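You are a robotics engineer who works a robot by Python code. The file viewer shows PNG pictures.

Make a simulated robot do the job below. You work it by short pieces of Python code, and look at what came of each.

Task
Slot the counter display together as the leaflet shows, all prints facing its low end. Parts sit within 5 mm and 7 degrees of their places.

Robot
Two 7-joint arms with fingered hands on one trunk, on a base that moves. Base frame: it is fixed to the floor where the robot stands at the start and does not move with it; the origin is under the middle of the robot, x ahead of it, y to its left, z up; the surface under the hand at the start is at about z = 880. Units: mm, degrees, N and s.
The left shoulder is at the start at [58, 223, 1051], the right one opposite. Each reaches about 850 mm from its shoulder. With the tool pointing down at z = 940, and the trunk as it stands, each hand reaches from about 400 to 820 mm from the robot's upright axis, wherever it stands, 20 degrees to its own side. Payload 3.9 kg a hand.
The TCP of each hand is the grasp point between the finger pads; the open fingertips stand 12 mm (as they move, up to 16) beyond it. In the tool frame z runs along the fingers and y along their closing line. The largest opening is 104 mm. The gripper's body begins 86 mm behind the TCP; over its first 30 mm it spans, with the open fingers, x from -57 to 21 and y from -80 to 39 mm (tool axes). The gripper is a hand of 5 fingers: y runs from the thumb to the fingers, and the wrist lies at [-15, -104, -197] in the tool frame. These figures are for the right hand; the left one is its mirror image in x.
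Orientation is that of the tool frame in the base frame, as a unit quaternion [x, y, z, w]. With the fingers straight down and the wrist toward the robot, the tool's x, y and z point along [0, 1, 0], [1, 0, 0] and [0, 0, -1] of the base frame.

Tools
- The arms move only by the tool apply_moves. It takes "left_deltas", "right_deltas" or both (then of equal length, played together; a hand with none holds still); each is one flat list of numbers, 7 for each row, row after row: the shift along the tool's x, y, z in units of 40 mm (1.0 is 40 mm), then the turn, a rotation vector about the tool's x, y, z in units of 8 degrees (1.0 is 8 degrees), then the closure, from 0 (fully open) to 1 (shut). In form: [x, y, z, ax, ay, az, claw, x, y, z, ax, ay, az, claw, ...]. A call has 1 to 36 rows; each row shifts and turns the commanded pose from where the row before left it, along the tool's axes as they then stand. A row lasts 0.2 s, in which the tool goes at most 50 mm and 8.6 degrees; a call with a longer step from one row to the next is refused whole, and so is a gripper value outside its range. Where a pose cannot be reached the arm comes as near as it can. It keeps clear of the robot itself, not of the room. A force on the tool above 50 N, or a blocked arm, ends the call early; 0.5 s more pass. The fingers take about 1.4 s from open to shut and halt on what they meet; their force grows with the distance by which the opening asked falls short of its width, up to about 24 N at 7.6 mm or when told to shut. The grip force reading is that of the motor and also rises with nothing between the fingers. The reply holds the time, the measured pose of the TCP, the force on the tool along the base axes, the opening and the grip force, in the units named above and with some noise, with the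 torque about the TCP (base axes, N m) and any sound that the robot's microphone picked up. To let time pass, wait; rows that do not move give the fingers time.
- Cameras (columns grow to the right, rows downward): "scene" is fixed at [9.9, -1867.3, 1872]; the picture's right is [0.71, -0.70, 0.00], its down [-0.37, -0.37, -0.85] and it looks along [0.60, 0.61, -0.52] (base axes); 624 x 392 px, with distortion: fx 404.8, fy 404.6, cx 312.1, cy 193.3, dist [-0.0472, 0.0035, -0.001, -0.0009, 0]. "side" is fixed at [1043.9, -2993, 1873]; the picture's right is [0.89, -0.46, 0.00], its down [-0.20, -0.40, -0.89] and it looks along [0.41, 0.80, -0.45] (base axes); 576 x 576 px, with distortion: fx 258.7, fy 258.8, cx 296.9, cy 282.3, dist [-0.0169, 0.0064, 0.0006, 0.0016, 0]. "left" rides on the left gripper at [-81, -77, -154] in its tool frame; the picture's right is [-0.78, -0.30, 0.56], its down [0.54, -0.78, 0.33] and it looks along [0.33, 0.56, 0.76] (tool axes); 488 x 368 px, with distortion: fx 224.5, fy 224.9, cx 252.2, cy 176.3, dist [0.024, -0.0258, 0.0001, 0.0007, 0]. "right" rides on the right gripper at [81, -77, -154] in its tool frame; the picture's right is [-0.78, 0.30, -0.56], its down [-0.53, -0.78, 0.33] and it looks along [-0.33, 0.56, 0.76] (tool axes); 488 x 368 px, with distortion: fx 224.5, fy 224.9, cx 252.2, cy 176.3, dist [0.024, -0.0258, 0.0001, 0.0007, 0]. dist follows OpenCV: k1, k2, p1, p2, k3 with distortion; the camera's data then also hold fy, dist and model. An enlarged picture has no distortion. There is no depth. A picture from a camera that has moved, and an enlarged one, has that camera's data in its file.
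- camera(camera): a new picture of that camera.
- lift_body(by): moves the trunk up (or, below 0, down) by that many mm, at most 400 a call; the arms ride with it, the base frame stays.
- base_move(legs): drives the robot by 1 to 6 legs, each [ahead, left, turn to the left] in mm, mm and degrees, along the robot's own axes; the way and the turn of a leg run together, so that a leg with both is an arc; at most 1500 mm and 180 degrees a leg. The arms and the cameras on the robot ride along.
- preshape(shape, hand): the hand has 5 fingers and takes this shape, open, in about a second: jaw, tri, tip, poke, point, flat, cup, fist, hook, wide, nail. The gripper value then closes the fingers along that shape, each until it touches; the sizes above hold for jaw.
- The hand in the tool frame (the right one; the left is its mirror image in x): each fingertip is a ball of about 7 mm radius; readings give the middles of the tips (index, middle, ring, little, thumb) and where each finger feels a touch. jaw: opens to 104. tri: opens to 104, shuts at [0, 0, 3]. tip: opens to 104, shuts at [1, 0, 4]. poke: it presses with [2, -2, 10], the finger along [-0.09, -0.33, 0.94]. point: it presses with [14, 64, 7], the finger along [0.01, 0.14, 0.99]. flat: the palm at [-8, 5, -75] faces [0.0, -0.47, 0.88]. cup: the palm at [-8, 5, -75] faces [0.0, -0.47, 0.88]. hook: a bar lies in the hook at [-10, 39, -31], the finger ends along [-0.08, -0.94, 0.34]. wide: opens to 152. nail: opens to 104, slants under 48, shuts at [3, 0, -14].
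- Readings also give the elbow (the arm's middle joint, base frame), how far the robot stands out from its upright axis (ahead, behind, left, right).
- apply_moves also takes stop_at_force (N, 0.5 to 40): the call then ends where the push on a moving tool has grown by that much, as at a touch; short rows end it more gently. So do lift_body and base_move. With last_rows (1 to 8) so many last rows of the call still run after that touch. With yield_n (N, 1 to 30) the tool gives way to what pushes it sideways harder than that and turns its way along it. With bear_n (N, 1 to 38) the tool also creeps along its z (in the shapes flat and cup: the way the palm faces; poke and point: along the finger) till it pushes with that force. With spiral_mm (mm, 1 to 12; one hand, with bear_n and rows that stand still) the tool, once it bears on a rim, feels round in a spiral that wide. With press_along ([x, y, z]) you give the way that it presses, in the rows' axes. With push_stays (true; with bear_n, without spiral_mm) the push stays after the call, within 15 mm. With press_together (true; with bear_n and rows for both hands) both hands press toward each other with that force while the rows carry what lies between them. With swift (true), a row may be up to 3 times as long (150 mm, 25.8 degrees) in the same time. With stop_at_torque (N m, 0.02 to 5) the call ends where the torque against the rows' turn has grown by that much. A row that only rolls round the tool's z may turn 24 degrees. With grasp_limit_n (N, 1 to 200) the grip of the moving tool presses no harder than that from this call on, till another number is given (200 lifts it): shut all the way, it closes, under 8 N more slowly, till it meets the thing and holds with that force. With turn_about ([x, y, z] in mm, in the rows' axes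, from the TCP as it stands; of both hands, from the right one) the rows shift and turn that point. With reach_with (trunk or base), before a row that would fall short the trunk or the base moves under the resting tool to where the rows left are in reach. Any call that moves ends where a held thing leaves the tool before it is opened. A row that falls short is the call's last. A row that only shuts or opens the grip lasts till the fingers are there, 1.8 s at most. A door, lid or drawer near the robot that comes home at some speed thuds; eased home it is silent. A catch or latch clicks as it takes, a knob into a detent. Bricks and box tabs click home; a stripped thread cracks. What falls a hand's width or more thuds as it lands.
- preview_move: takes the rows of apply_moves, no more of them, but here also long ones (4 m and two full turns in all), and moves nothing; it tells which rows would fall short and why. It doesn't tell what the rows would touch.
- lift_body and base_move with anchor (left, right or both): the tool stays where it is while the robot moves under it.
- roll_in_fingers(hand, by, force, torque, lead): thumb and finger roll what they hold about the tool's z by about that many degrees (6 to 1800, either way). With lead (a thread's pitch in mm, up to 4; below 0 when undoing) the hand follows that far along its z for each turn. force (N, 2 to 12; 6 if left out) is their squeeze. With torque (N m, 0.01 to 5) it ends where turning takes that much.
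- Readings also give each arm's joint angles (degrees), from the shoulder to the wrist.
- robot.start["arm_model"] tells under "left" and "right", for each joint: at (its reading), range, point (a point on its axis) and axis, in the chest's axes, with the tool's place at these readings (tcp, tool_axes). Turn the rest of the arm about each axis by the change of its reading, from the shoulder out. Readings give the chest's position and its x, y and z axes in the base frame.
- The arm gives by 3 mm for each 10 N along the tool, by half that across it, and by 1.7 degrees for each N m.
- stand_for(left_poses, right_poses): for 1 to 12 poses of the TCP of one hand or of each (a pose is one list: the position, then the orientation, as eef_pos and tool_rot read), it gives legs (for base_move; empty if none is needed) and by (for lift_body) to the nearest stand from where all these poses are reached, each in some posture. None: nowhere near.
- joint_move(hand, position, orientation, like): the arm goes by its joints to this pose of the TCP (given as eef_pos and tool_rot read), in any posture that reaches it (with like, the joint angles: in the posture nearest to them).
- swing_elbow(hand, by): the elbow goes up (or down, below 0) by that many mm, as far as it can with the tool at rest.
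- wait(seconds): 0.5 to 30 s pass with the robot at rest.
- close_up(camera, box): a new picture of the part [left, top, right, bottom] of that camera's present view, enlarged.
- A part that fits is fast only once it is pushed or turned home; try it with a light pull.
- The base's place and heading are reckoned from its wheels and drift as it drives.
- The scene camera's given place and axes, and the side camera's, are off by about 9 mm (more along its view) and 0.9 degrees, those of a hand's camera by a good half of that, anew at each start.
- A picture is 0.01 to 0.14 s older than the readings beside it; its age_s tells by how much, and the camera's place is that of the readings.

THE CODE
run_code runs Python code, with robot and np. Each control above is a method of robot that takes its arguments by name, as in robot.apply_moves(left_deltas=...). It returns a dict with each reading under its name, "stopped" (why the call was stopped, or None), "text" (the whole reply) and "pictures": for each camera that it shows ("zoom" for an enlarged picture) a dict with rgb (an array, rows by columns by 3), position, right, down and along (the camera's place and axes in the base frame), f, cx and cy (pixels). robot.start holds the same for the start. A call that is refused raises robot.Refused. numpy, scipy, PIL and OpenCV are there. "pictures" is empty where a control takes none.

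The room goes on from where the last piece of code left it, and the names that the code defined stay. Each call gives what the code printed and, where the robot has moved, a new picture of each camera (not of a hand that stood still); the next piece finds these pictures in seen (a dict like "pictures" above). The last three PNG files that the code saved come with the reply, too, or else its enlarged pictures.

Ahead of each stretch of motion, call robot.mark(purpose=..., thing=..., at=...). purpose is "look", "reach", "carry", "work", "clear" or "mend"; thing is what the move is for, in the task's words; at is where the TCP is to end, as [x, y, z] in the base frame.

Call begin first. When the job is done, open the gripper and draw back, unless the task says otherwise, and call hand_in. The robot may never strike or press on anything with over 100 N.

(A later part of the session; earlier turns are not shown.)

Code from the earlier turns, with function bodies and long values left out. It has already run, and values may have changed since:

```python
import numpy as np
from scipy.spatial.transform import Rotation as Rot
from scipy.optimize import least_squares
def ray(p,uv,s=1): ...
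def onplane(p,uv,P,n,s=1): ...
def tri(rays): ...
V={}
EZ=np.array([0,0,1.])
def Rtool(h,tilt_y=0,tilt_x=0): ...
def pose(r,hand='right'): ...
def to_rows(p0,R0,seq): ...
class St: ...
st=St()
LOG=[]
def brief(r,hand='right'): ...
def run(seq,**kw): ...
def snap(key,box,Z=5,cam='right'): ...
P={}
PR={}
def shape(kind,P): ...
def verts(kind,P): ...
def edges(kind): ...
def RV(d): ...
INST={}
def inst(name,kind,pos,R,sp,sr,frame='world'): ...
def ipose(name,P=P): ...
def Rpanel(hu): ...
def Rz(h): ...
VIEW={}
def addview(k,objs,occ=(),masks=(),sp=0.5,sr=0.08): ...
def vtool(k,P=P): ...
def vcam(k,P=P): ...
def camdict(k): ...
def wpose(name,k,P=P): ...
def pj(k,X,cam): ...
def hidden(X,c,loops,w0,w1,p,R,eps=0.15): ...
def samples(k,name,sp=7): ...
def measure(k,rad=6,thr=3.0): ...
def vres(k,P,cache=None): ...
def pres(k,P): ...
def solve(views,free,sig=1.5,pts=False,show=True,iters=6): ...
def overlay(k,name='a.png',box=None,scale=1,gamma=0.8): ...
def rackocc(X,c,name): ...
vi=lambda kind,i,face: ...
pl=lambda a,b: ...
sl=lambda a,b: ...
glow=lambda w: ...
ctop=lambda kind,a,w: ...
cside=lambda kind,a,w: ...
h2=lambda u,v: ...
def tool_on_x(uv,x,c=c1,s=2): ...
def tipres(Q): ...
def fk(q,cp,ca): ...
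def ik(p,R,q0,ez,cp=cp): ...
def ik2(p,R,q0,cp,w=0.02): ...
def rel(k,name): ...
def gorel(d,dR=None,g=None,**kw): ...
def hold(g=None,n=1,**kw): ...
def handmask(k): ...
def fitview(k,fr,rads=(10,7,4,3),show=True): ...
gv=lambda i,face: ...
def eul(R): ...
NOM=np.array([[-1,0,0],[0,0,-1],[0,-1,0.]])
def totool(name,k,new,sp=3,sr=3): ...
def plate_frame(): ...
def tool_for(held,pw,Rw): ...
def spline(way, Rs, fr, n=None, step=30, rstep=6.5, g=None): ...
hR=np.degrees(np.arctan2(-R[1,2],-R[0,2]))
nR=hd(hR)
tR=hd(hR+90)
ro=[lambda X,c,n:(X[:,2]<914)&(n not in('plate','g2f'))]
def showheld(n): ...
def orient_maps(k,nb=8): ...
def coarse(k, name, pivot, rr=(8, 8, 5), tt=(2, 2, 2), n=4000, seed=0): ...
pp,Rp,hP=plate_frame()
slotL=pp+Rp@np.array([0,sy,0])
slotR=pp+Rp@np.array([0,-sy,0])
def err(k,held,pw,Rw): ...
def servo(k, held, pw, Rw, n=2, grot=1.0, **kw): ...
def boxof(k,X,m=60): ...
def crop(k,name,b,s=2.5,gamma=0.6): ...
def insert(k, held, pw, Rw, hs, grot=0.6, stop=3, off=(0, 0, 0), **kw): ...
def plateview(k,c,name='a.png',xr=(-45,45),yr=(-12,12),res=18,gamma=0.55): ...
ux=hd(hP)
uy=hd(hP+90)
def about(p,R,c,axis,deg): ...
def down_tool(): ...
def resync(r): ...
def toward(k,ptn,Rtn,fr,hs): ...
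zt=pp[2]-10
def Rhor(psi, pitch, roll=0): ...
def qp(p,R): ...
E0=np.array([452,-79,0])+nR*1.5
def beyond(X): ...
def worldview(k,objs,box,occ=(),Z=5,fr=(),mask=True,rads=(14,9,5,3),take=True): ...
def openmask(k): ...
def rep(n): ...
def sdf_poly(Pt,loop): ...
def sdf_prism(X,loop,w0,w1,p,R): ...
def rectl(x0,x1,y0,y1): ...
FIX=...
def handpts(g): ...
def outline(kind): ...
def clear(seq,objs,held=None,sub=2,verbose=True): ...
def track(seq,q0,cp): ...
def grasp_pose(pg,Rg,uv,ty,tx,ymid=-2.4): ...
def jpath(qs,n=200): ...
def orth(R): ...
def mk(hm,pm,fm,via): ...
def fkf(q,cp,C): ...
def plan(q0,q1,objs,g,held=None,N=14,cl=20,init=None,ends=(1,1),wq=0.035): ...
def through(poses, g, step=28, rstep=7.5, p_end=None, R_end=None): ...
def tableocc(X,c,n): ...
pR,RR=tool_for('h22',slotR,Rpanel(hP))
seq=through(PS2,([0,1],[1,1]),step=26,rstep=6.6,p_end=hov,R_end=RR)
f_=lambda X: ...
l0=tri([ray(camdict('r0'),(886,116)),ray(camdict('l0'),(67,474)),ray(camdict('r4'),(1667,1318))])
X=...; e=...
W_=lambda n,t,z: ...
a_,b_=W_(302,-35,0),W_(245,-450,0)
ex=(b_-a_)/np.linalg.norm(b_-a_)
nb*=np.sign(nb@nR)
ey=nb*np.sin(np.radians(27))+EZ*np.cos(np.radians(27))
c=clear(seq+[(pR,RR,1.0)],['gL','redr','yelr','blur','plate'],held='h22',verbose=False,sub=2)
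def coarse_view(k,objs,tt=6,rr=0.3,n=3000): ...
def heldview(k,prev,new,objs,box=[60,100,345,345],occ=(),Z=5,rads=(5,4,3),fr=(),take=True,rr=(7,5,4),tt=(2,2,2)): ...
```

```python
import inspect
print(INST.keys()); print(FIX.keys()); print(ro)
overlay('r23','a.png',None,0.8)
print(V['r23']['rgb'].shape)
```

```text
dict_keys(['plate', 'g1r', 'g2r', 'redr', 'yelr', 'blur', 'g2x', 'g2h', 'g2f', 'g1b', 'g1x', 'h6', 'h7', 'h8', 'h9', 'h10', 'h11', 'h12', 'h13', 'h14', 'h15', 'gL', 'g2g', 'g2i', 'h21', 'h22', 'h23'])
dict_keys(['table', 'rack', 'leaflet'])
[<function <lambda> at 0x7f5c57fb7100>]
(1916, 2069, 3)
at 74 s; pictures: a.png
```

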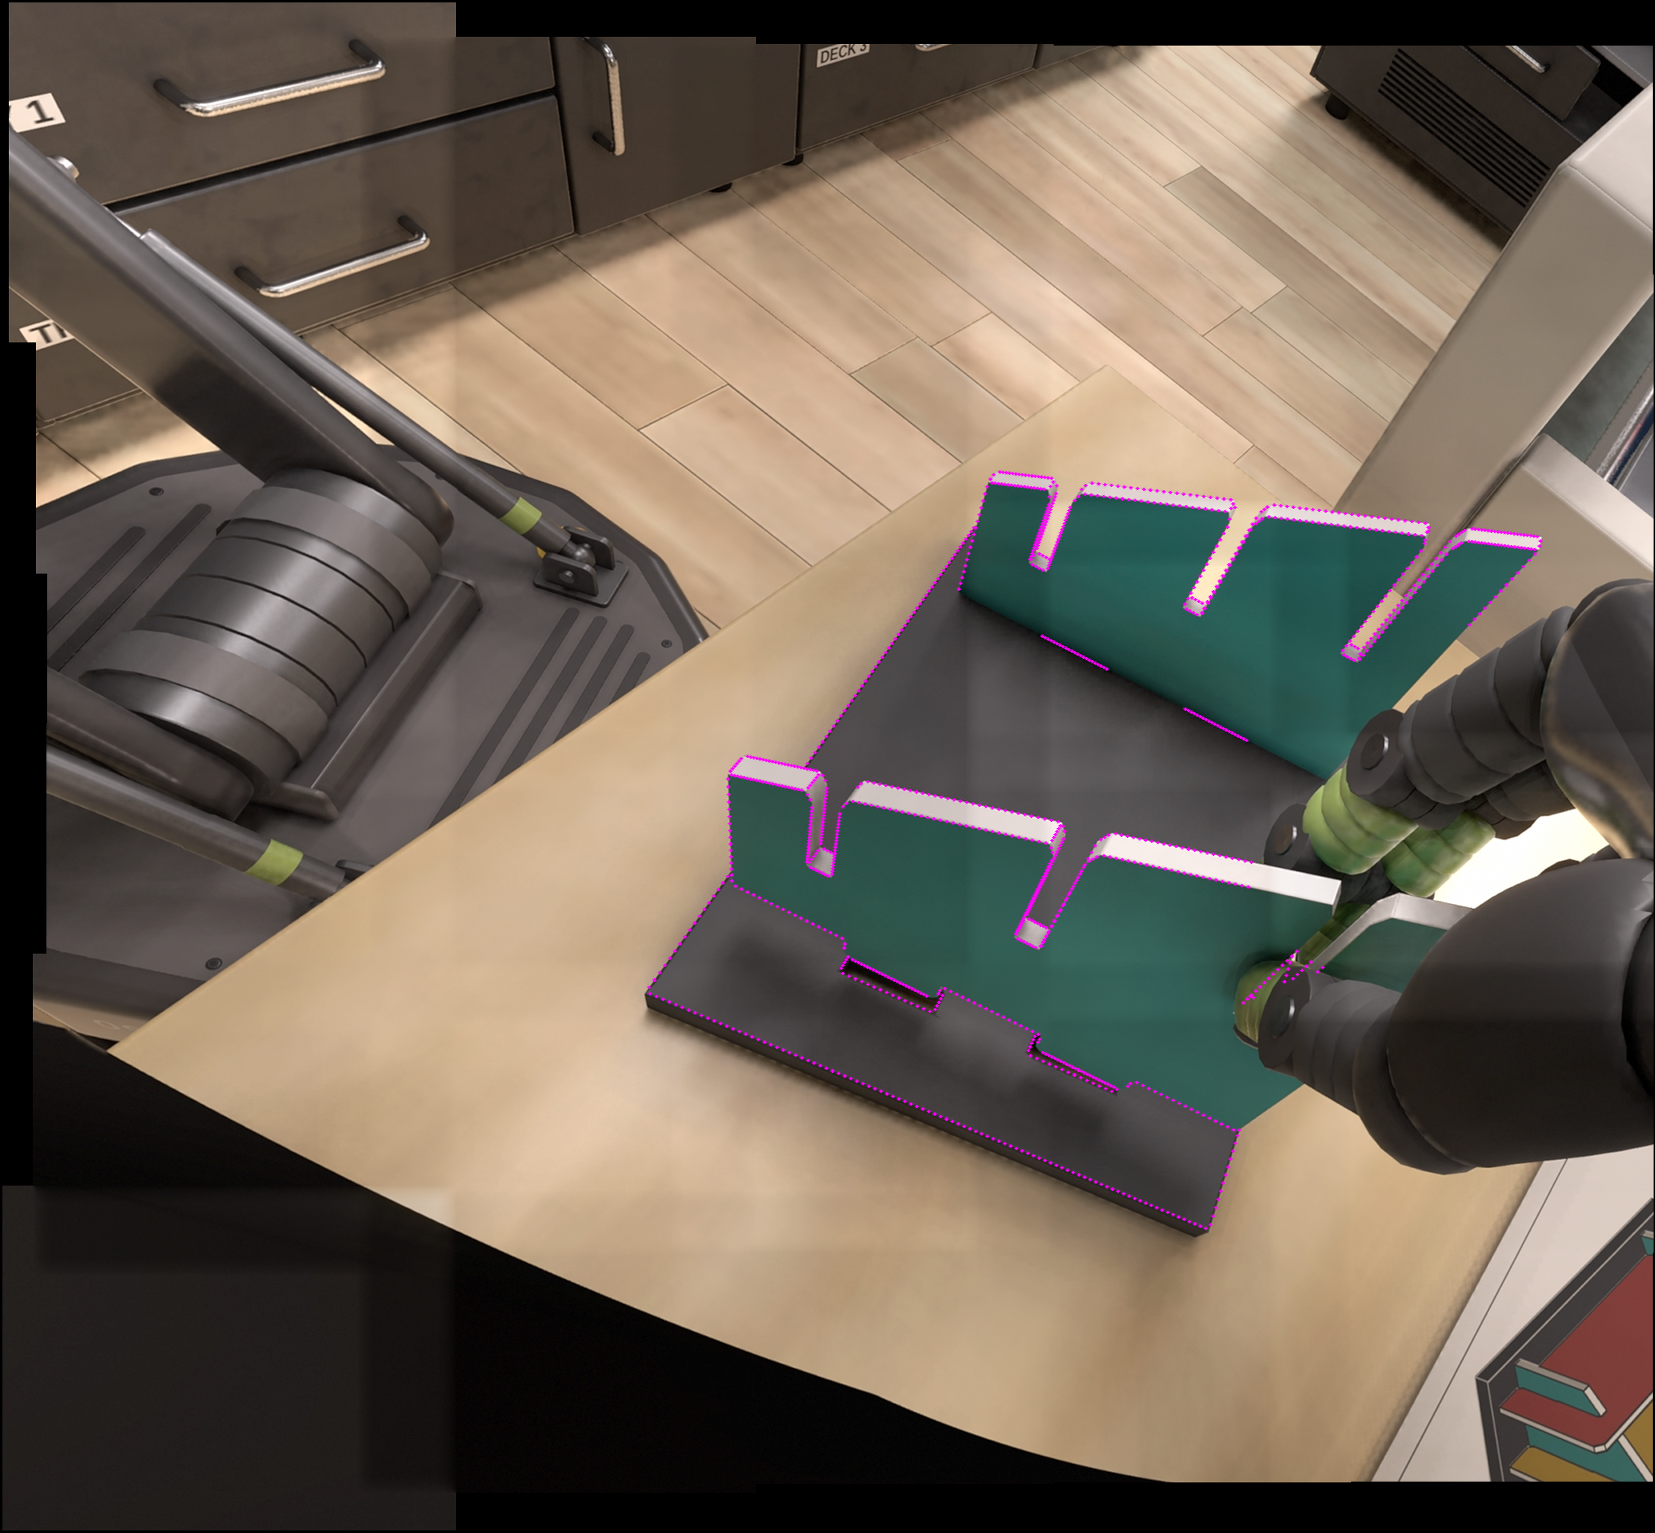

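```python
print(VIEW['r23']['objs'],VIEW['r23']['occ'],len(VIEW['r23']['masks']))
print(err('r23','h23',slotR,Rpanel(hP)))
print(st.p, st.g, pose(st.last))
print(NOM)
```

```text
['h23', 'plate', 'gL'] [] 1
(array([-0.6, 21.7,  1.9]), array([-1.1, -2.9,  1.8]))
[ 516.3 -354.4  994.6] 1.0 (array([ 515.5, -357.8,  995.1]), array([[-1. ,  0.2, -0.2],
       [ 0.2,  1. ,  0.1],
       [ 0.2,  0.1, -1. ]]))
[[-1.  0.  0.]
 [ 0.  0. -1.]
 [ 0. -1.  0.]]
at 74 s; pictures: none, as the robot has not moved
```

```python
RG=Rpanel(hP)
ptn,Rtn=tool_for('h23',slotR,RG)
robot.mark(purpose='carry',thing='second green side',at=[float(x) for x in ptn])
r=servo('r23','h23',slotR+EZ*12.5,RG,n=3)
heldview('r24','h23','h24',['plate','gL'],box=[120,100,400,320],rr=(3,3,3))
print(err('r24','h24',slotR,RG))
b=boxof('r24',[slotR+ux*70+EZ*110,slotR-ux*75+EZ*70,slotR-ux*75-uy*30,slotR+ux*75-uy*30])
overlay('r24','a.png',b,1.6)
_=plateview('r24',slotR,'b.png')
```

```text
servo d [3.46, 1.9, -10.52] dR [1.45, 1.55, 2.86]
t 74.6 stopped None | p [ 518.9 -354.1  984.1] cmd [ 519.7 -352.5  984.1] dR [0.12, -0.23, -0.36] | F [-0.1, 0.2, -0.6] T [-0.01, -0.02, 0.03] | open 0.0 grip 12.4
coarse h24 4.0 [0. 0. 0. 0. 0. 0.]
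coarse view 1.42 [-0.5  0.5  0.1  0.1  0.1  0.2]
r24 n 201 med 0.16 p90 0.42
v_r24 [-1.25, 0.12, 0.38, 0.09, -0.03, -0.02] +- [0.33, 0.3, 0.24, 0.11, 0.1, 0.12]
h24 [24.93, -6.73, 88.34, 0.0, 0.0, 0.0] +- [4.0, 4.0, 4.0, 4.0, 4.0, 4.0]
h24 TCP in panel [45.52, 79.97, -1.85] turn in tool [4.44, -14.07, 2.71]
(array([-0.9, 13.6, -0.8]), array([-0. , -0.1, -0. ]))
at 75 s; pictures: scene, right, side, a.png, b.png
```

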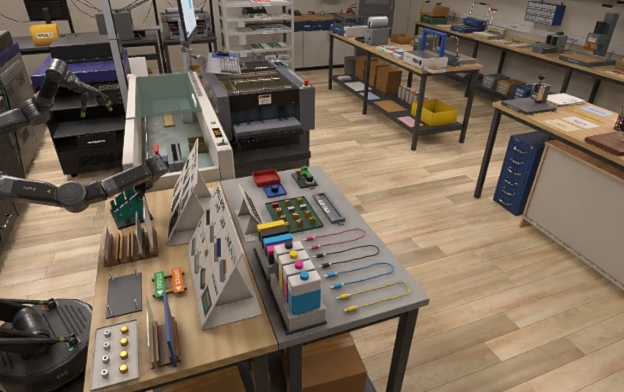

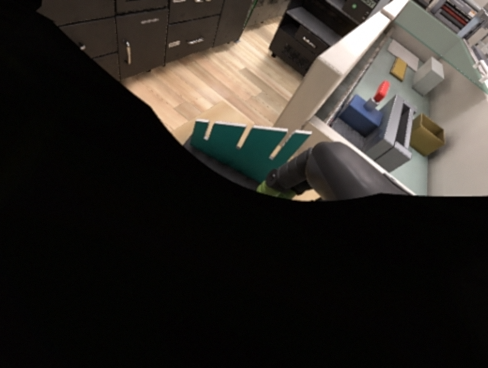

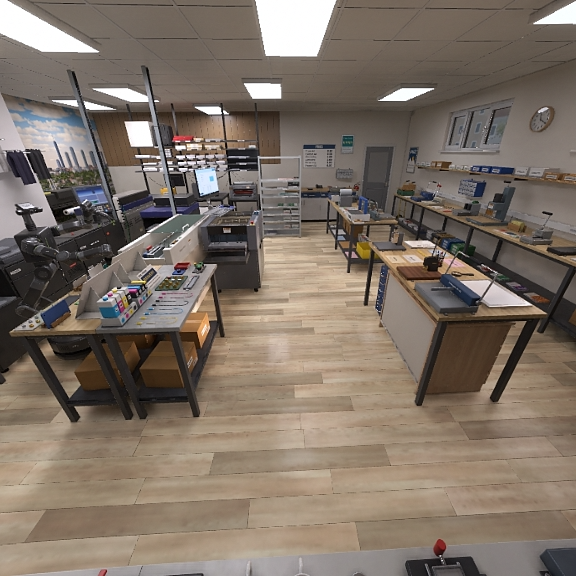

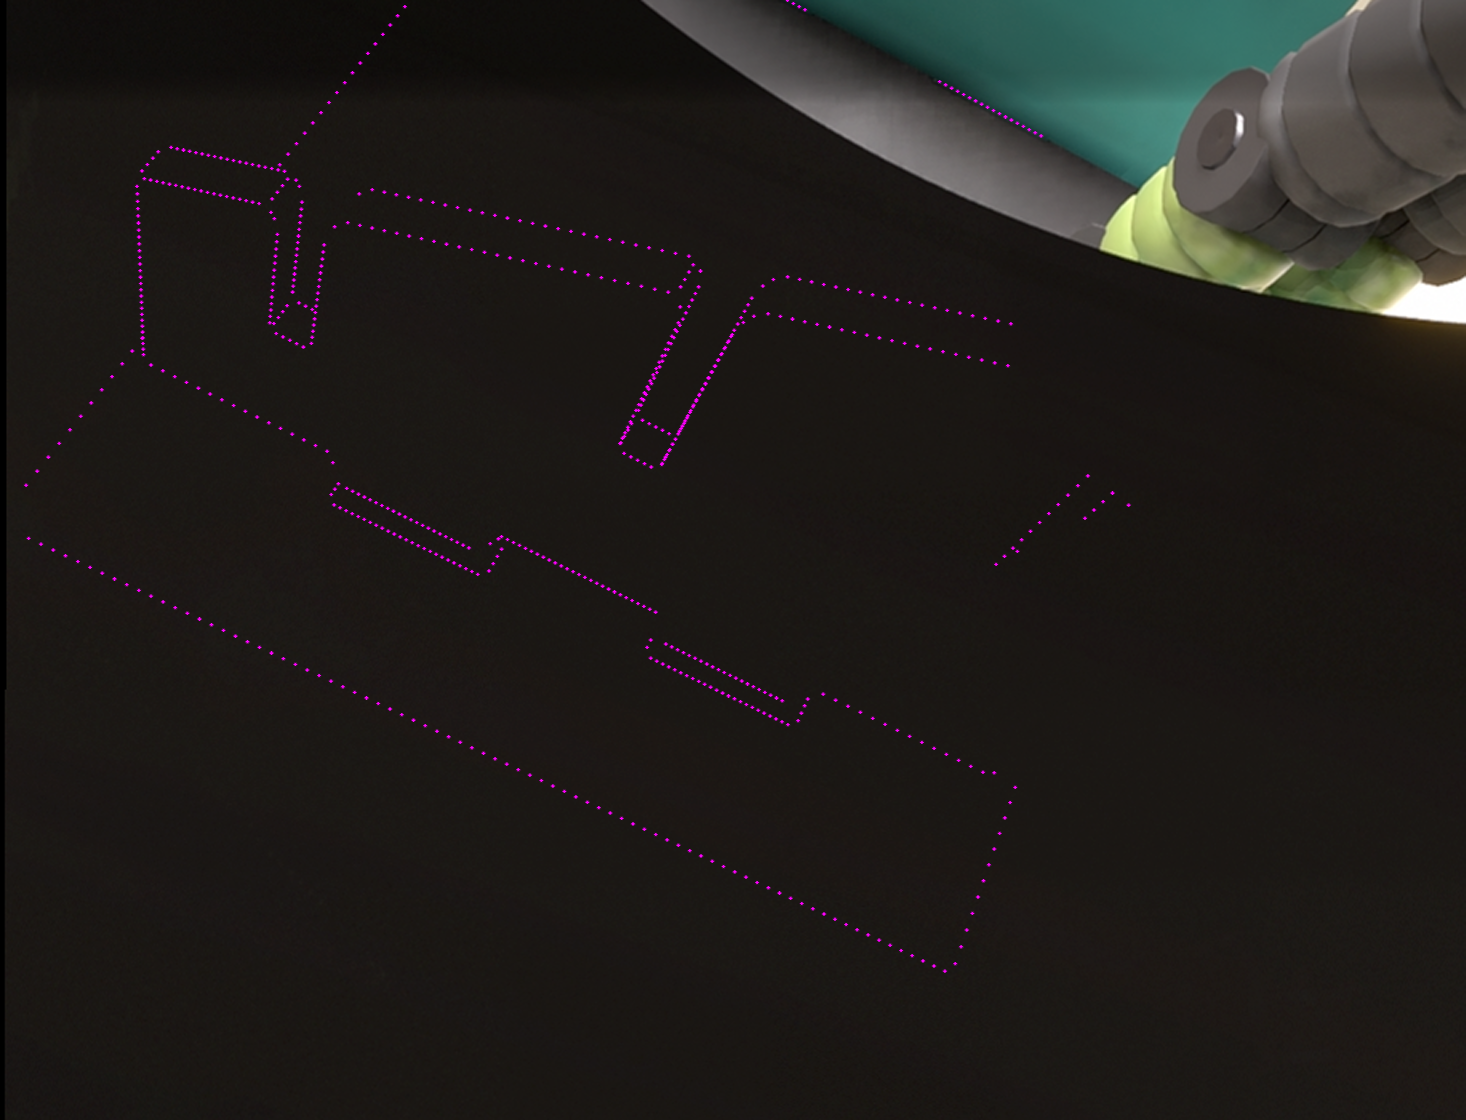

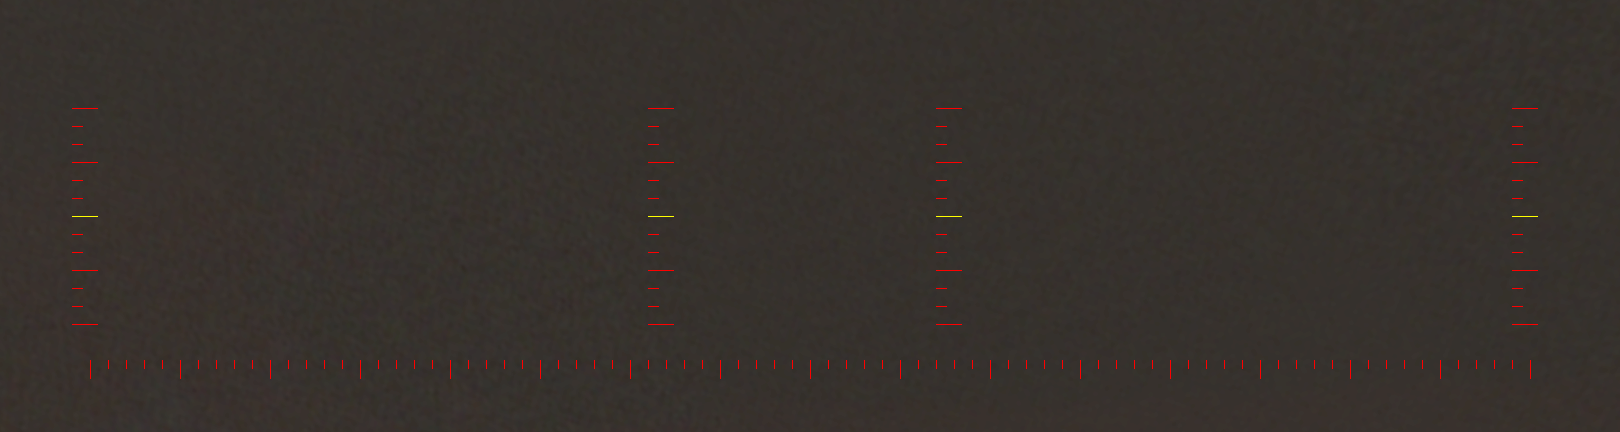

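```python
r=st.last
cp=np.array(r['chest position']); ca=r['chest axes']; q0=np.array(r['right_joint angles'])
def fore(q,cp_=None):
    p_,R_,J=fk(q,cp if cp_ is None else cp_,ca); e=R_.T@(J[3]-p_); w=R_.T@(J[5]-p_); d=(e-w)/np.linalg.norm(e-w)
    c=np.array([81,-77,-154.]); t=(c-w)@d; dist=np.linalg.norm(c-w-t*d)
    # least distance of the line of sight camera->[40,0,60] from the forearm axis
    L=[c+(np.array([40,0,60.])-c)*s for s in np.linspace(0,1,30)]
    dl=min(np.linalg.norm(x-w-max(0,(x-w)@d)*d) for x in L)
    return d.round(2).tolist(),round(dist,1),round(dl,1),J[3].round(0).tolist()
print('now',fore(q0)); print('before',fore(np.array([66.7,41.5,-35.3,49.2,94,-106.5,-69.1])))
pT,RT=fk(q0,cp,ca)[:2]
def ik_elbow(pT,RT,q0,cp_,ez):
    def f(q):
        a,b,c=fk(q,cp_,ca); return np.r_[a-pT,np.degrees(Rot.from_matrix(b@RT.T).as_rotvec())*5,(c[3][2]-ez)*0.2]
    s=least_squares(f,q0); return s.x,np.abs(s.fun).max()
for dz in (-40,-20,0,20,40,60,80):
    q,e=ik_elbow(pT,RT,q0,cp,1121.4+dz); print(dz,q.round(0).tolist(),round(e,2),fore(q))
print('trunk up / base ahead')
for d in ([0,0,60],[60,0,0],[100,0,0],[60,0,60],[0,-100,0],[0,100,0]):
    for dz in (0,40,80):
        c2=cp+d; q,e=ik_elbow(pT,RT,q0,c2,1121.4+d[2]/2+dz); print(d,dz,q.round(0).tolist(),round(e,2),fore(q,c2))
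```

```text
now ([0.93, 0.04, 0.37], np.float64(23.1), np.float64(23.1), [267.0, -417.0, 1123.0])
before ([0.92, -0.05, 0.4], np.float64(32.7), np.float64(32.7), [254.0, -431.0, 1118.0])
-40 [65.0, 23.0, 11.0, 42.0, 45.0, -125.0, -81.0] 1.84 ([0.84, 0.26, 0.48], np.float64(9.8), np.float64(3.2), [294.0, -354.0, 1091.0])
-20 [65.0, 32.0, -14.0, 42.0, 72.0, -117.0, -76.0] 0.0 ([0.89, 0.13, 0.44], np.float64(14.3), np.float64(14.3), [278.0, -391.0, 1101.0])
0 [69.0, 38.0, -36.0, 42.0, 92.0, -109.0, -74.0] 0.0 ([0.92, 0.05, 0.38], np.float64(22.7), np.float64(22.7), [268.0, -416.0, 1121.0])
20 [73.0, 42.0, -53.0, 42.0, 106.0, -104.0, -75.0] 0.0 ([0.95, 0.01, 0.31], np.float64(29.0), np.float64(29.0), [263.0, -430.0, 1141.0])
40 [79.0, 44.0, -69.0, 42.0, 118.0, -99.0, -77.0] 0.0 ([0.97, -0.01, 0.25], np.float64(34.1), np.float64(34.1), [261.0, -437.0, 1161.0])
60 [85.0, 45.0, -85.0, 42.0, 129.0, -95.0, -80.0] 0.0 ([0.98, -0.02, 0.18], np.float64(38.6), np.float64(38.6), [261.0, -441.0, 1181.0])
80 [91.0, 45.0, -101.0, 42.0, 141.0, -92.0, -83.0] 0.0 ([0.99, -0.01, 0.12], np.float64(42.7), np.float64(42.7), [263.0, -440.0, 1201.0])
trunk up / base ahead
[0, 0, 60] 0 [63.0, 34.0, -25.0, 37.0, 81.0, -108.0, -81.0] 0.0 ([0.95, 0.12, 0.29], np.float64(20.1), np.float64(20.1), [270.0, -397.0, 1151.0])
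[0, 0, 60] 40 [72.0, 41.0, -65.0, 37.0, 114.0, -97.0, -83.0] 0.0 ([0.99, 0.04, 0.15], np.float64(36.6), np.float64(36.6), [264.0, -425.0, 1191.0])
[0, 0, 60] 80 [84.0, 42.0, -101.0, 37.0, 141.0, -89.0, -89.0] 0.0 ([1.0, 0.04, 0.02], np.float64(47.6), np.float64(47.6), [270.0, -428.0, 1231.0])
[60, 0, 0] 0 [62.0, 54.0, -47.0, 66.0, 112.0, -99.0, -66.0] 0.0 ([0.92, -0.16, 0.36], np.float64(44.7), np.float64(44.7), [261.0, -481.0, 1121.0])
[60, 0, 0] 40 [75.0, 59.0, -71.0, 66.0, 124.0, -92.0, -70.0] 0.0 ([0.95, -0.19, 0.23], np.float64(51.0), np.float64(51.0), [258.0, -492.0, 1161.0])
[60, 0, 0] 80 [90.0, 59.0, -97.0, 66.0, 136.0, -85.0, -75.0] 0.0 ([0.98, -0.19, 0.1], np.float64(56.8), np.float64(56.8), [261.0, -495.0, 1201.0])
[100, 0, 0] 0 [56.0, 62.0, -45.0, 78.0, 115.0, -96.0, -63.0] 0.0 ([0.91, -0.24, 0.35], np.float64(52.4), np.float64(52.4), [262.0, -504.0, 1121.0])
[100, 0, 0] 40 [70.0, 66.0, -68.0, 78.0, 125.0, -89.0, -67.0] 0.0 ([0.94, -0.26, 0.22], np.float64(57.6), np.float64(57.6), [260.0, -515.0, 1161.0])
[100, 0, 0] 80 [90.0, 67.0, -96.0, 78.0, 135.0, -82.0, -72.0] 0.0 ([0.96, -0.26, 0.09], np.float64(62.7), np.float64(62.7), [263.0, -517.0, 1201.0])
[60, 0, 60] 0 [55.0, 51.0, -43.0, 63.0, 107.0, -97.0, -71.0] 0.0 ([0.96, -0.12, 0.27], np.float64(43.2), np.float64(43.2), [258.0, -470.0, 1151.0])
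[60, 0, 60] 40 [66.0, 56.0, -67.0, 63.0, 121.0, -89.0, -75.0] 0.0 ([0.98, -0.16, 0.13], np.float64(52.6), np.float64(52.6), [259.0, -485.0, 1191.0])
[60, 0, 60] 80 [81.0, 58.0, -93.0, 63.0, 134.0, -82.0, -80.0] 0.0 ([0.99, -0.16, -0.0], np.float64(60.6), np.float64(60.6), [266.0, -489.0, 1231.0])
[0, -100, 0] 0 [69.0, 40.0, -53.0, 59.0, 108.0, -94.0, -60.0] 0.0 ([0.89, -0.29, 0.34], np.float64(57.5), np.float64(57.5), [264.0, -521.0, 1121.0])
[0, -100, 0] 40 [79.0, 44.0, -75.0, 59.0, 123.0, -86.0, -64.0] 0.0 ([0.92, -0.33, 0.21], np.float64(63.4), np.float64(63.4), [263.0, -535.0, 1161.0])
[0, -100, 0] 80 [90.0, 44.0, -98.0, 59.0, 138.0, -80.0, -70.0] 0.0 ([0.94, -0.32, 0.08], np.float64(67.8), np.float64(67.8), [266.0, -536.0, 1201.0])
[0, 100, 0] 0 [78.0, 33.0, 7.0, 14.0, 37.0, -118.0, -100.0] 12.23 ([0.89, 0.4, 0.22], np.float64(25.2), np.float64(25.2), [289.0, -302.0, 1167.0])
[0, 100, 0] 40 [81.0, 33.0, 6.0, 10.0, 35.0, -116.0, -101.0] 11.59 ([0.89, 0.41, 0.18], np.float64(28.4), np.float64(28.4), [290.0, -302.0, 1179.0])
[0, 100, 0] 80 [84.0, 34.0, -15.0, 6.0, 55.0, -114.0, -102.0] 11.42 ([0.9, 0.41, 0.15], np.float64(32.2), np.float64(32.2), [291.0, -302.0, 1191.0])
at 75 s; pictures: none, as the robot has not moved
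```

```python
robot.mark(purpose='look',thing='second green side over its slots',at=[float(x) for x in st.p])
r=robot.swing_elbow(hand='right',by=80); st.last=r; LOG.append(r); brief(r); print(r['right_joint angles'],r['right_elbow'], r['text'][:300])
heldview('r25','h23','h25',['plate','gL'],box=[120,100,400,320],rr=(3,3,3))
print(err('r25','h25',slotR,RG))
b=boxof('r25',[slotR+ux*70+EZ*110,slotR-ux*75+EZ*70,slotR-ux*75-uy*30,slotR+ux*75-uy*30])
overlay('r25','a.png',b,1.6)
_=plateview('r25',slotR,'b.png')
```

```text
t 76.7 stopped None | p [ 519.1 -354.6  983.8] cmd [ 519.7 -352.5  984.1] dR [0.15, -0.01, -0.23] | F [-0.3, -0.5, -0.5] T [-0.01, -0.01, 0.03] | open 0.0 grip 12.2
[91.3, 44.1, -103.8, 40.6, 143.1, -92.0, -84.2] [268.7, -436.6, 1204.8] clock: 76.7
left_eef_pos: [538.5, -4.9, 1266.7]
left_tool_rot: [0.707, 0.708, -0.001, 0.002]
left_wrist_force: [1.0, 0.2, 0.3]
left_torque: [0.01, 0.04, 0.01]
left_opening: 103.3
left_grasp_force: 0.2
left_shape: jaw
left_fingertips: [[-5.3, 57.9, 2.8], [11.1, 58.6, 4.3], [28.2, 59.9, -0.3], [42.6, 
coarse h25 0.3 [ 0.1  0.  -0.3  0.1 -0.5  0.2]
coarse view 0.81 [-2.   0.6  0.4  0.4 -0.2  0. ]
r25 n 534 med 0.15 p90 0.59
v_r25 [-1.43, 0.95, 0.42, 0.3, -0.02, 0.22] +- [0.14, 0.14, 0.15, 0.11, 0.07, 0.04]
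h25 [24.4, -6.65, 88.49, -0.03, 0.04, -0.13] +- [0.06, 0.09, 0.3, 0.06, 0.06, 0.09]
h25 TCP in panel [45.55, 79.96, -1.71] turn in tool [4.54, -14.44, 2.89]
(array([-0.2, 12.9, -0.8]), array([ 0.1, -0. ,  0.2]))
at 77 s; pictures: scene, side, a.png, b.png
```

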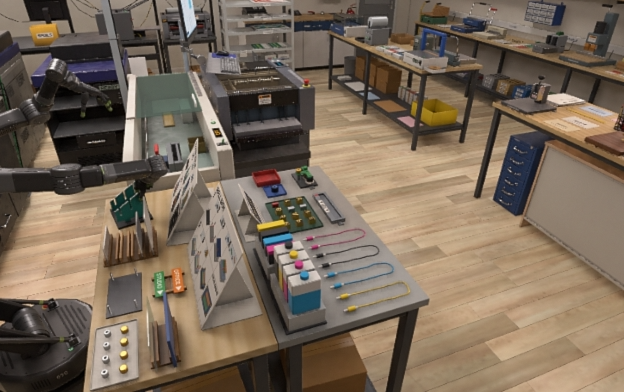

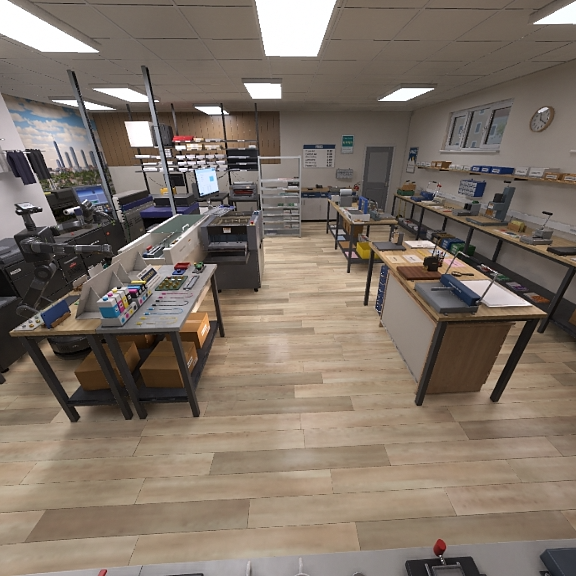

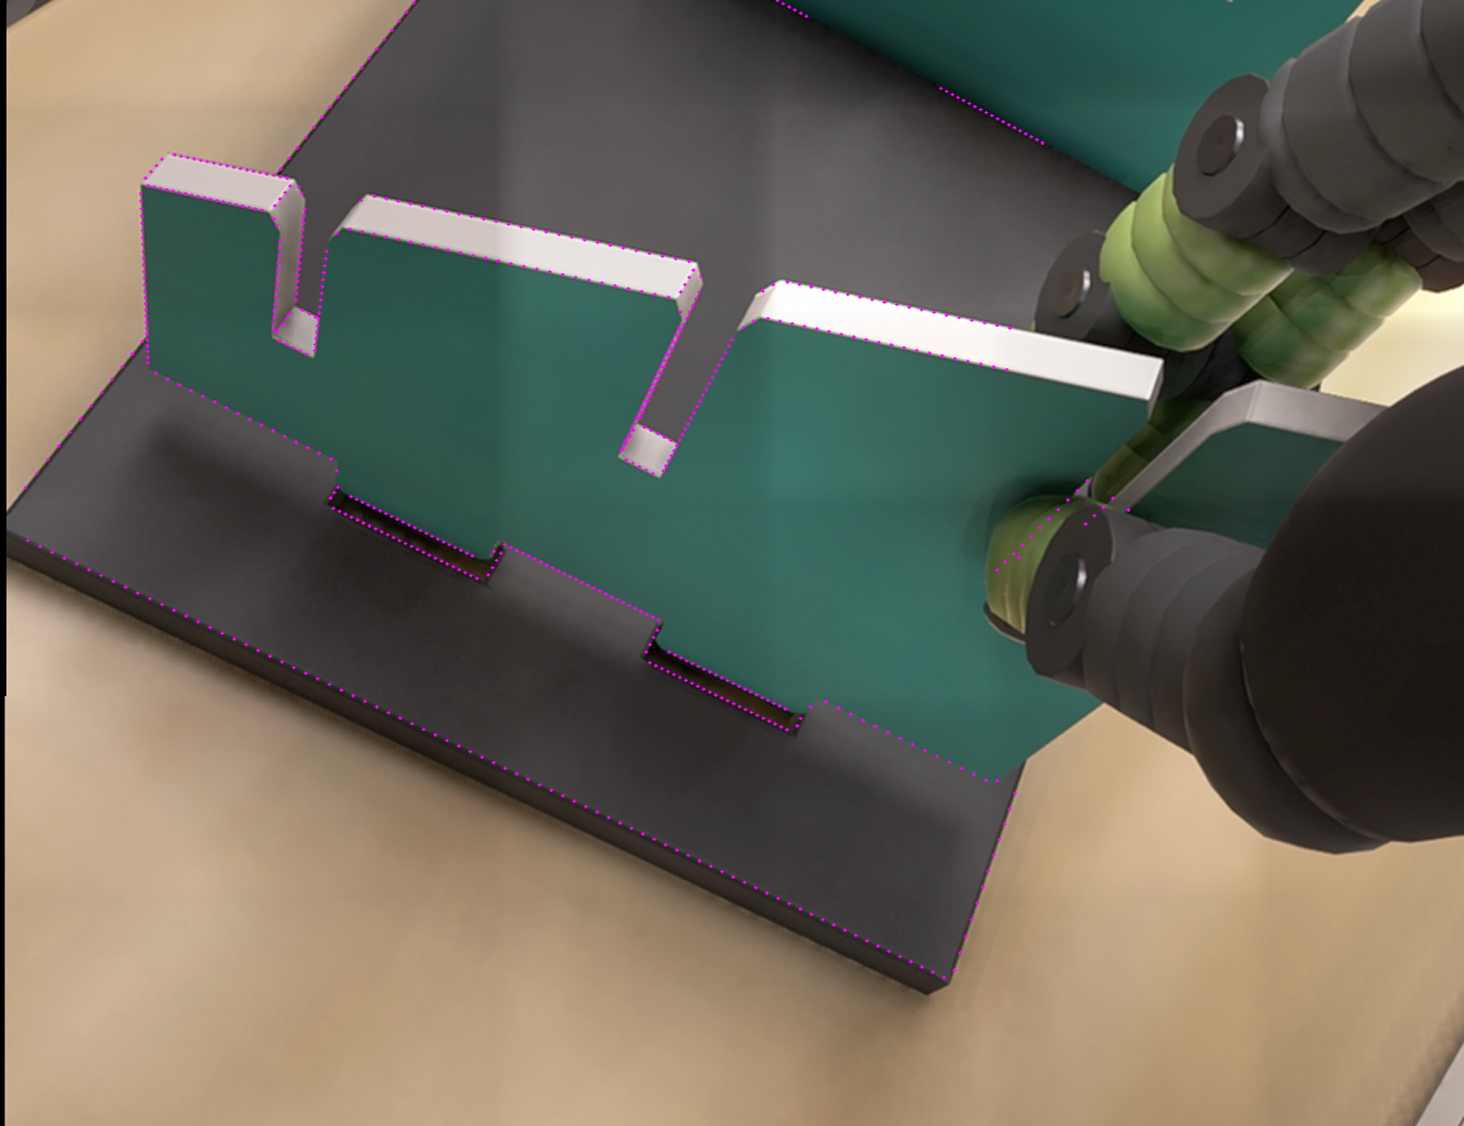

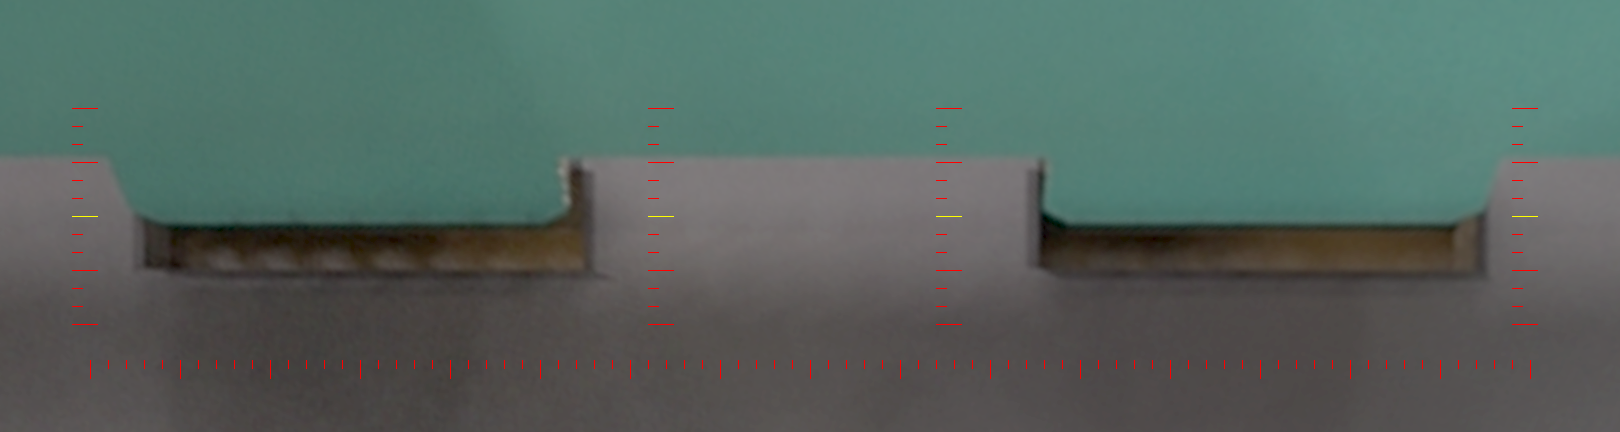

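```python
robot.mark(purpose='work',thing='second green side into the base plate slots',at=[float(x) for x in ptn])
r=insert('r25','h25',slotR,RG,[11.8,10.3,8.8,7,4.5,2,0,-1.5],grot=0.5,stop=3)
heldview('r26','h25','h26',['plate','gL'],box=[120,100,400,320],rr=(3,3,3))
print(err('r26','h26',slotR,RG), r['right_elbow'])
b=boxof('r26',[slotR+ux*70+EZ*110,slotR-ux*75+EZ*70,slotR-ux*75-uy*30,slotR+ux*75-uy*30])
overlay('r26','a.png',b,1.3)
_=plateview('r26',slotR,'b.png')
```

```text
first step [0.15, -0.81, -1.19] [-0.02, 0.09, 0.01]
t 78.8 stopped None | p [ 519.4 -353.8  971. ] cmd [ 519.9 -353.3  969.6] dR [0.05, -0.09, -0.23] | F [0.5, 0.2, 1.1] T [-0.01, 0.03, 0.0] | open 0.0 grip 11.9
coarse h26 0.46 [ 0.1  0.   0.2  0.1  0.3 -0.5]
coarse view 0.54 [-0.9 -0.3 -0.5  0.1 -0.   0.2]
r26 n 463 med 0.15 p90 0.47
v_r26 [-0.87, -0.49, -0.45, 0.18, -0.04, 0.22] +- [0.13, 0.11, 0.15, 0.1, 0.06, 0.04]
h26 [24.98, -7.03, 88.63, -0.05, -0.06, -0.0] +- [0.07, 0.19, 0.4, 0.15, 0.1, 0.1]
h26 TCP in panel [45.77, 80.19, -1.69] turn in tool [4.61, -14.16, 2.41]
(array([-0.3, -0.9,  0. ]), array([ 0. ,  0.5, -0. ])) [264.5, -435.4, 1198.0]
at 79 s; pictures: scene, right, side, a.png, b.png
```

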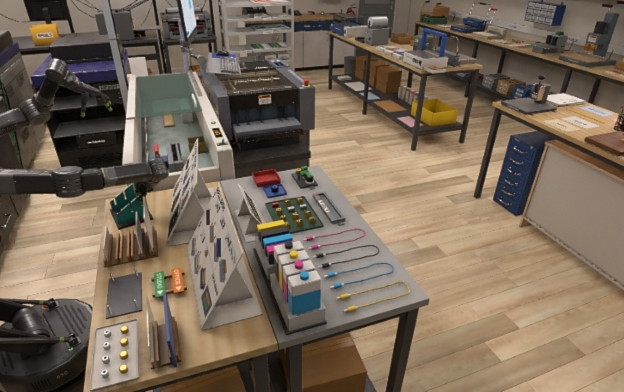

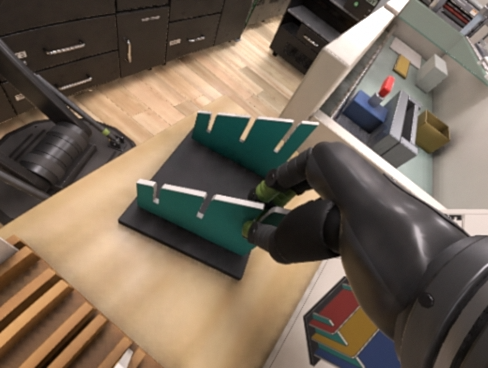

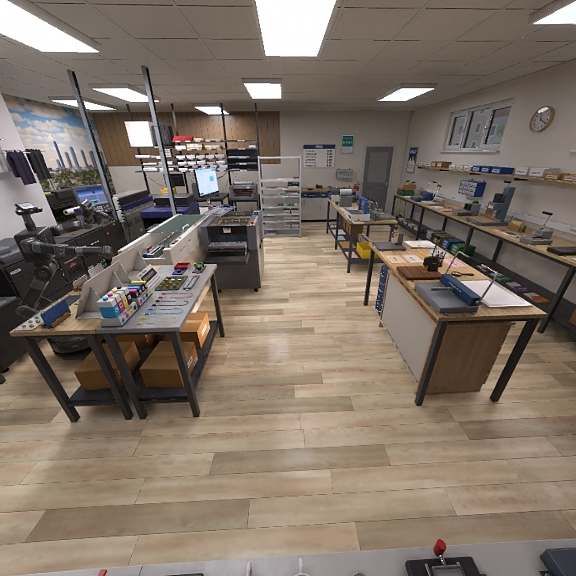

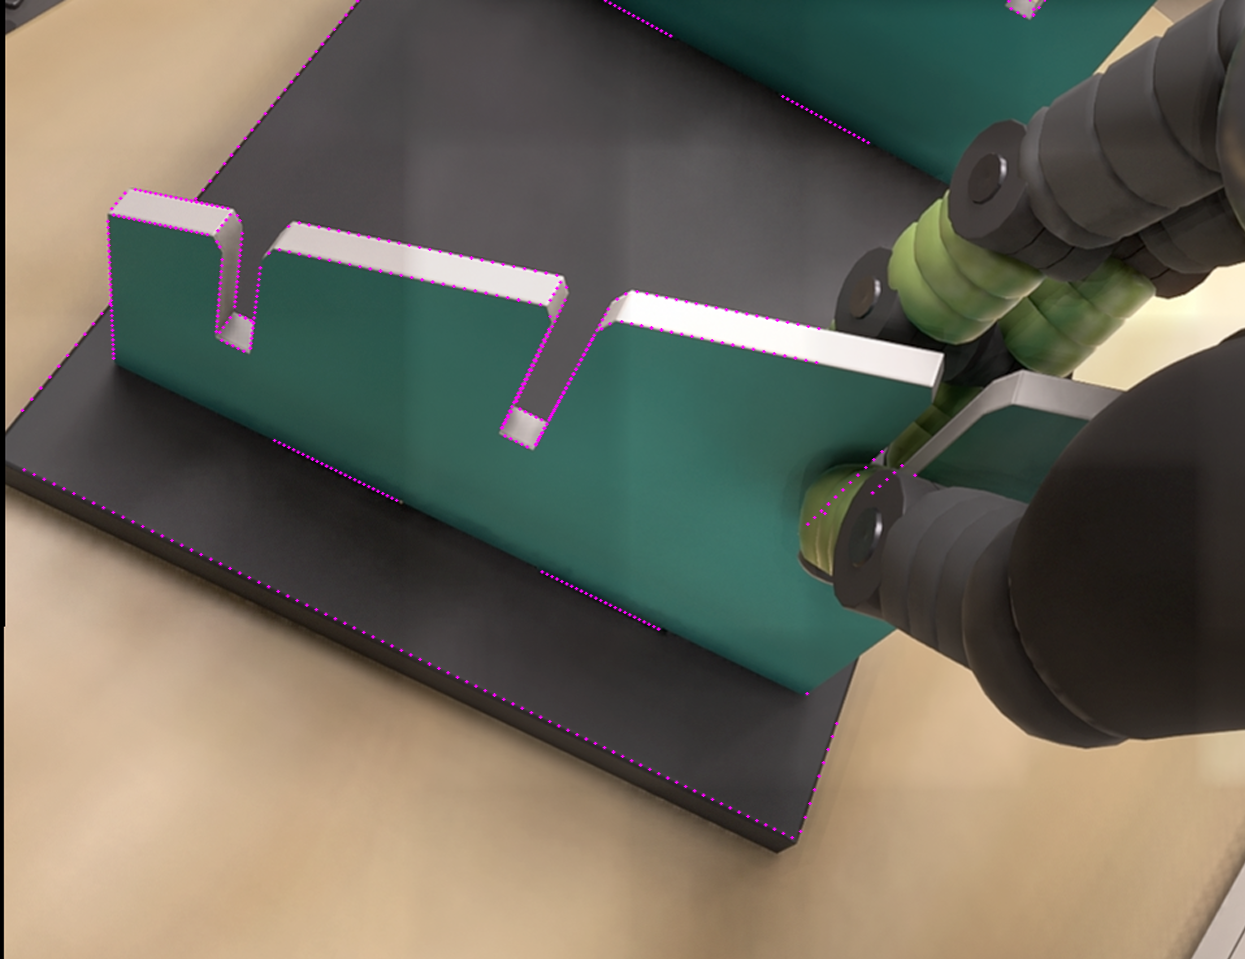

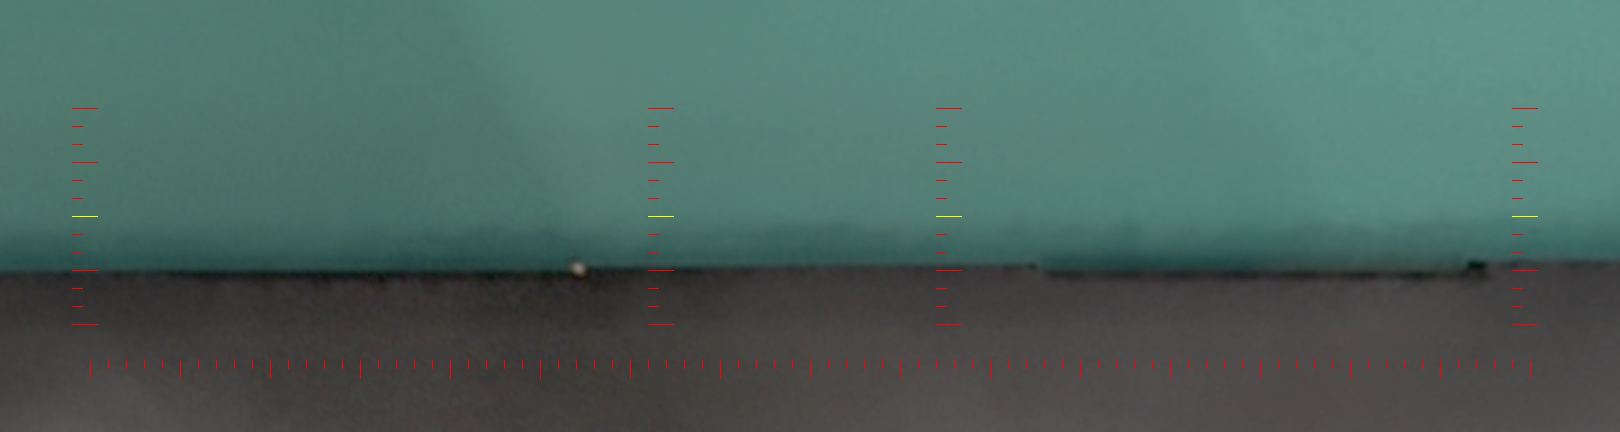

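```python
inst('gR',INST['gL'][0],slotR.copy(),RG,0.5,0.7)
print(ipose('gL')[0]-slotL, eul(RG.T@ipose('gL')[1]))
for n in ('blur','yelr','redr'):
    lo_,w0,w1=shape(INST[n][0],P); print(n,INST[n][0],np.round(lo_[0],1).tolist(),w0,w1,ipose(n)[0],eul(Rpanel(hR-90).T@ipose(n)[1]))
pb,Rb=ipose('blur')
pgB,RgB=grasp_pose(pb,Rb,(0,170-19),0,0)
print(pgB,RgB, eul(Rtool(hR).T@RgB))
```

```text
[ 0.5 -0.1 -0.4] [ 0.1 -0.   0. ]
blur blue [[-79.7, 0.0], [-64.2, 0.0], [-62.5, 4.0], [-62.5, 55.0], [-57.0, 55.0], [-57.0, 4.0], [-55.3, 0.0], [55.3, 0.0], [57.0, 4.0], [57.0, 55.0], [62.5, 55.0], [62.5, 4.0], [64.2, 0.0], [79.7, 0.0], [79.7, 166.2], [75.7, 170.2], [-75.7, 170.2], [-79.7, 166.2]] -2.4529822735681712 2.4529822735681712 [ 455.8 -546.5  888.6] [ 0.1 -0.1 -0. ]
yelr yellow [[-79.7, 0.0], [-64.2, 0.0], [-62.5, 4.0], [-62.5, 41.6], [-57.0, 41.6], [-57.0, 4.0], [-55.3, 0.0], [55.3, 0.0], [57.0, 4.0], [57.0, 41.6], [62.5, 41.6], [62.5, 4.0], [64.2, 0.0], [79.7, 0.0], [79.7, 104.1], [75.7, 108.1], [-75.7, 108.1], [-79.7, 104.1]] -2.4529822735681712 2.4529822735681712 [ 419.6 -529.6  888.8] [ 0.1 -0.   0. ]
redr red [[-79.7, 0.0], [-64.2, 0.0], [-62.5, 4.0], [-62.5, 27.7], [-57.0, 27.7], [-57.0, 4.0], [-55.3, 0.0], [55.3, 0.0], [57.0, 4.0], [57.0, 27.7], [62.5, 27.7], [62.5, 4.0], [64.2, 0.0], [79.7, 0.0], [79.7, 65.1], [75.7, 69.1], [-75.7, 69.1], [-79.7, 65.1]] -2.4529822735681712 2.4529822735681712 [ 310.9 -479.2  890. ] [-0.2  0.  -0.1]
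[ 457.6 -547.3 1043.1] [[ 0.4  0.9  0. ]
 [ 0.9 -0.4 -0. ]
 [ 0.   0.  -1. ]] [-0.1  0.   0.1]
at 79 s; pictures: none, as the robot has not moved
```

```python
RgB=Rtool(hR)
hovB=pgB+EZ*45
g0=st.g; st.g=0.8
way=[st.p,st.p+[0,0,35],st.p+[0,-3,72],np.array([503,-420,1082.]),np.array([475,-500,1093.]),hovB]
W=np.array(way); s=np.r_[0,np.cumsum(np.linalg.norm(np.diff(W,axis=0),axis=1))]; s/=s[-1]; print(s)
seq=spline(way,[st.R,st.R,RgB],[0,s[1]*1.5,1.0],step=30,rstep=7.0,g=([0,1],[0.8,0.78]))
_=clear(seq,['gL','gR','blur','yelr','redr'])
print(robot.preview_move(right_deltas=to_rows(st.p,st.R,seq))['text'])
cp=np.array(st.last['chest position']); ca=st.last['chest axes']
Q=track(seq,st.last['right_joint angles'],cp); print(Q.round(0)); print(fore(Q[-1]))
st.g=g0
```

```text
[0.  0.1 0.3 0.5 0.8 1. ]
0 [ 519.9 -353.3  982.9] 0.8 {'hand': (4.5, 'gR')}
1 [ 519.9 -353.3 1008. ] 0.8 {'hand': (4.6, 'gR')}
2 [ 519.9 -354.6 1029.9] 0.8 {'hand': (9.5, 'gR')}
3 [ 519.9 -356.3 1041.8] 0.79 {'hand': (19.3, 'gR')}
4 [ 518.9 -361.3 1051.4] 0.79 {'hand': (25.8, 'gR')}
5 [ 516.6 -370.7 1060.1] 0.79 {'hand': (32.5, 'gR')}
6 [ 513.5 -382.7 1067.6] 0.79 {'hand': (40.5, 'gR')}
7 [ 509.9 -395.9 1074. ] 0.79 {'hand': (50.4, 'gR')}
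8 [ 506.1 -409.3 1079. ] 0.79 {'hand': (49.4, 'blur')}
9 [ 502.5 -421.8 1082.4] 0.79 {'hand': (41.0, 'blur')}
10 [ 498.7 -433.8 1085.1] 0.79 {'hand': (34.4, 'blur')}
11 [ 494.5 -446.1 1087.5] 0.79 {'hand': (28.9, 'blur')}
12 [ 490.1 -458.6 1089.6] 0.79 {'hand': (26.5, 'blur')}
13 [ 485.5 -471.2 1091.3] 0.79 {'hand': (24.2, 'blur')}
14 [ 480.9 -483.9 1092.4] 0.78 {'hand': (23.8, 'blur')}
15 [ 476.3 -496.4 1093. ] 0.78 {'hand': (23.8, 'blur')}
16 [ 471.8 -508.9 1092.8] 0.78 {'hand': (24.6, 'blur')}
17 [ 467.3 -521.3 1091.9] 0.78 {'hand': (25.0, 'blur')}
18 [ 462.7 -533.7 1090.4] 0.78 {'hand': (24.9, 'blur')}
19 [ 459.2 -543.  1088.9] 0.78 {'hand': (23.5, 'blur')}
20 [ 457.6 -547.3 1088.1] 0.78 {'hand': (22.6, 'blur')}
every row is in reach
right fingertips at the last pose, as now bent (base frame): [[466.0, -543.0, 1085.0], [458.0, -558.0, 1085.0], [442.0, -569.0, 1155.0], [436.0, -579.0, 1160.0], [449.0, -543.0, 1086.0]]
[[ 89.  44. -97.  39. 138. -94. -84.]
 [ 91.  44. -95.  40. 137. -96. -81.]
 [ 92.  46. -93.  43. 135. -95. -76.]
 [ 94.  50. -92.  50. 134. -90. -68.]
 [ 94.  54. -91.  55. 131. -86. -61.]
 [ 95.  57. -90.  60. 129. -83. -55.]
 [ 96.  61. -90.  64. 126. -80. -49.]
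 [ 97.  64. -89.  67. 124. -77. -43.]
 [ 98.  67. -89.  70. 121. -75. -37.]
 [ 99.  69. -89.  74. 117. -73. -31.]
 [100.  72. -89.  77. 113. -70. -25.]
 [101.  74. -89.  80. 109. -69. -18.]
 [102.  77. -89.  82. 104. -68. -11.]
 [103.  78. -89.  85. 100. -67.  -4.]
 [103.  80. -89.  87.  95. -67.   2.]
 [103.  82. -89.  89.  90. -67.   9.]
 [104.  83. -89.  91.  85. -68.  16.]
 [104.  84. -89.  93.  80. -69.  23.]
 [103.  85. -89.  94.  76. -70.  29.]
 [103.  85. -89.  95.  72. -71.  34.]
 [103.  85. -89.  95.  71. -72.  36.]]
([-0.5, -0.84, 0.22], np.float64(89.6), np.float64(108.8), [62.0, -548.0, 1219.0])
at 79 s; pictures: scene, side
```

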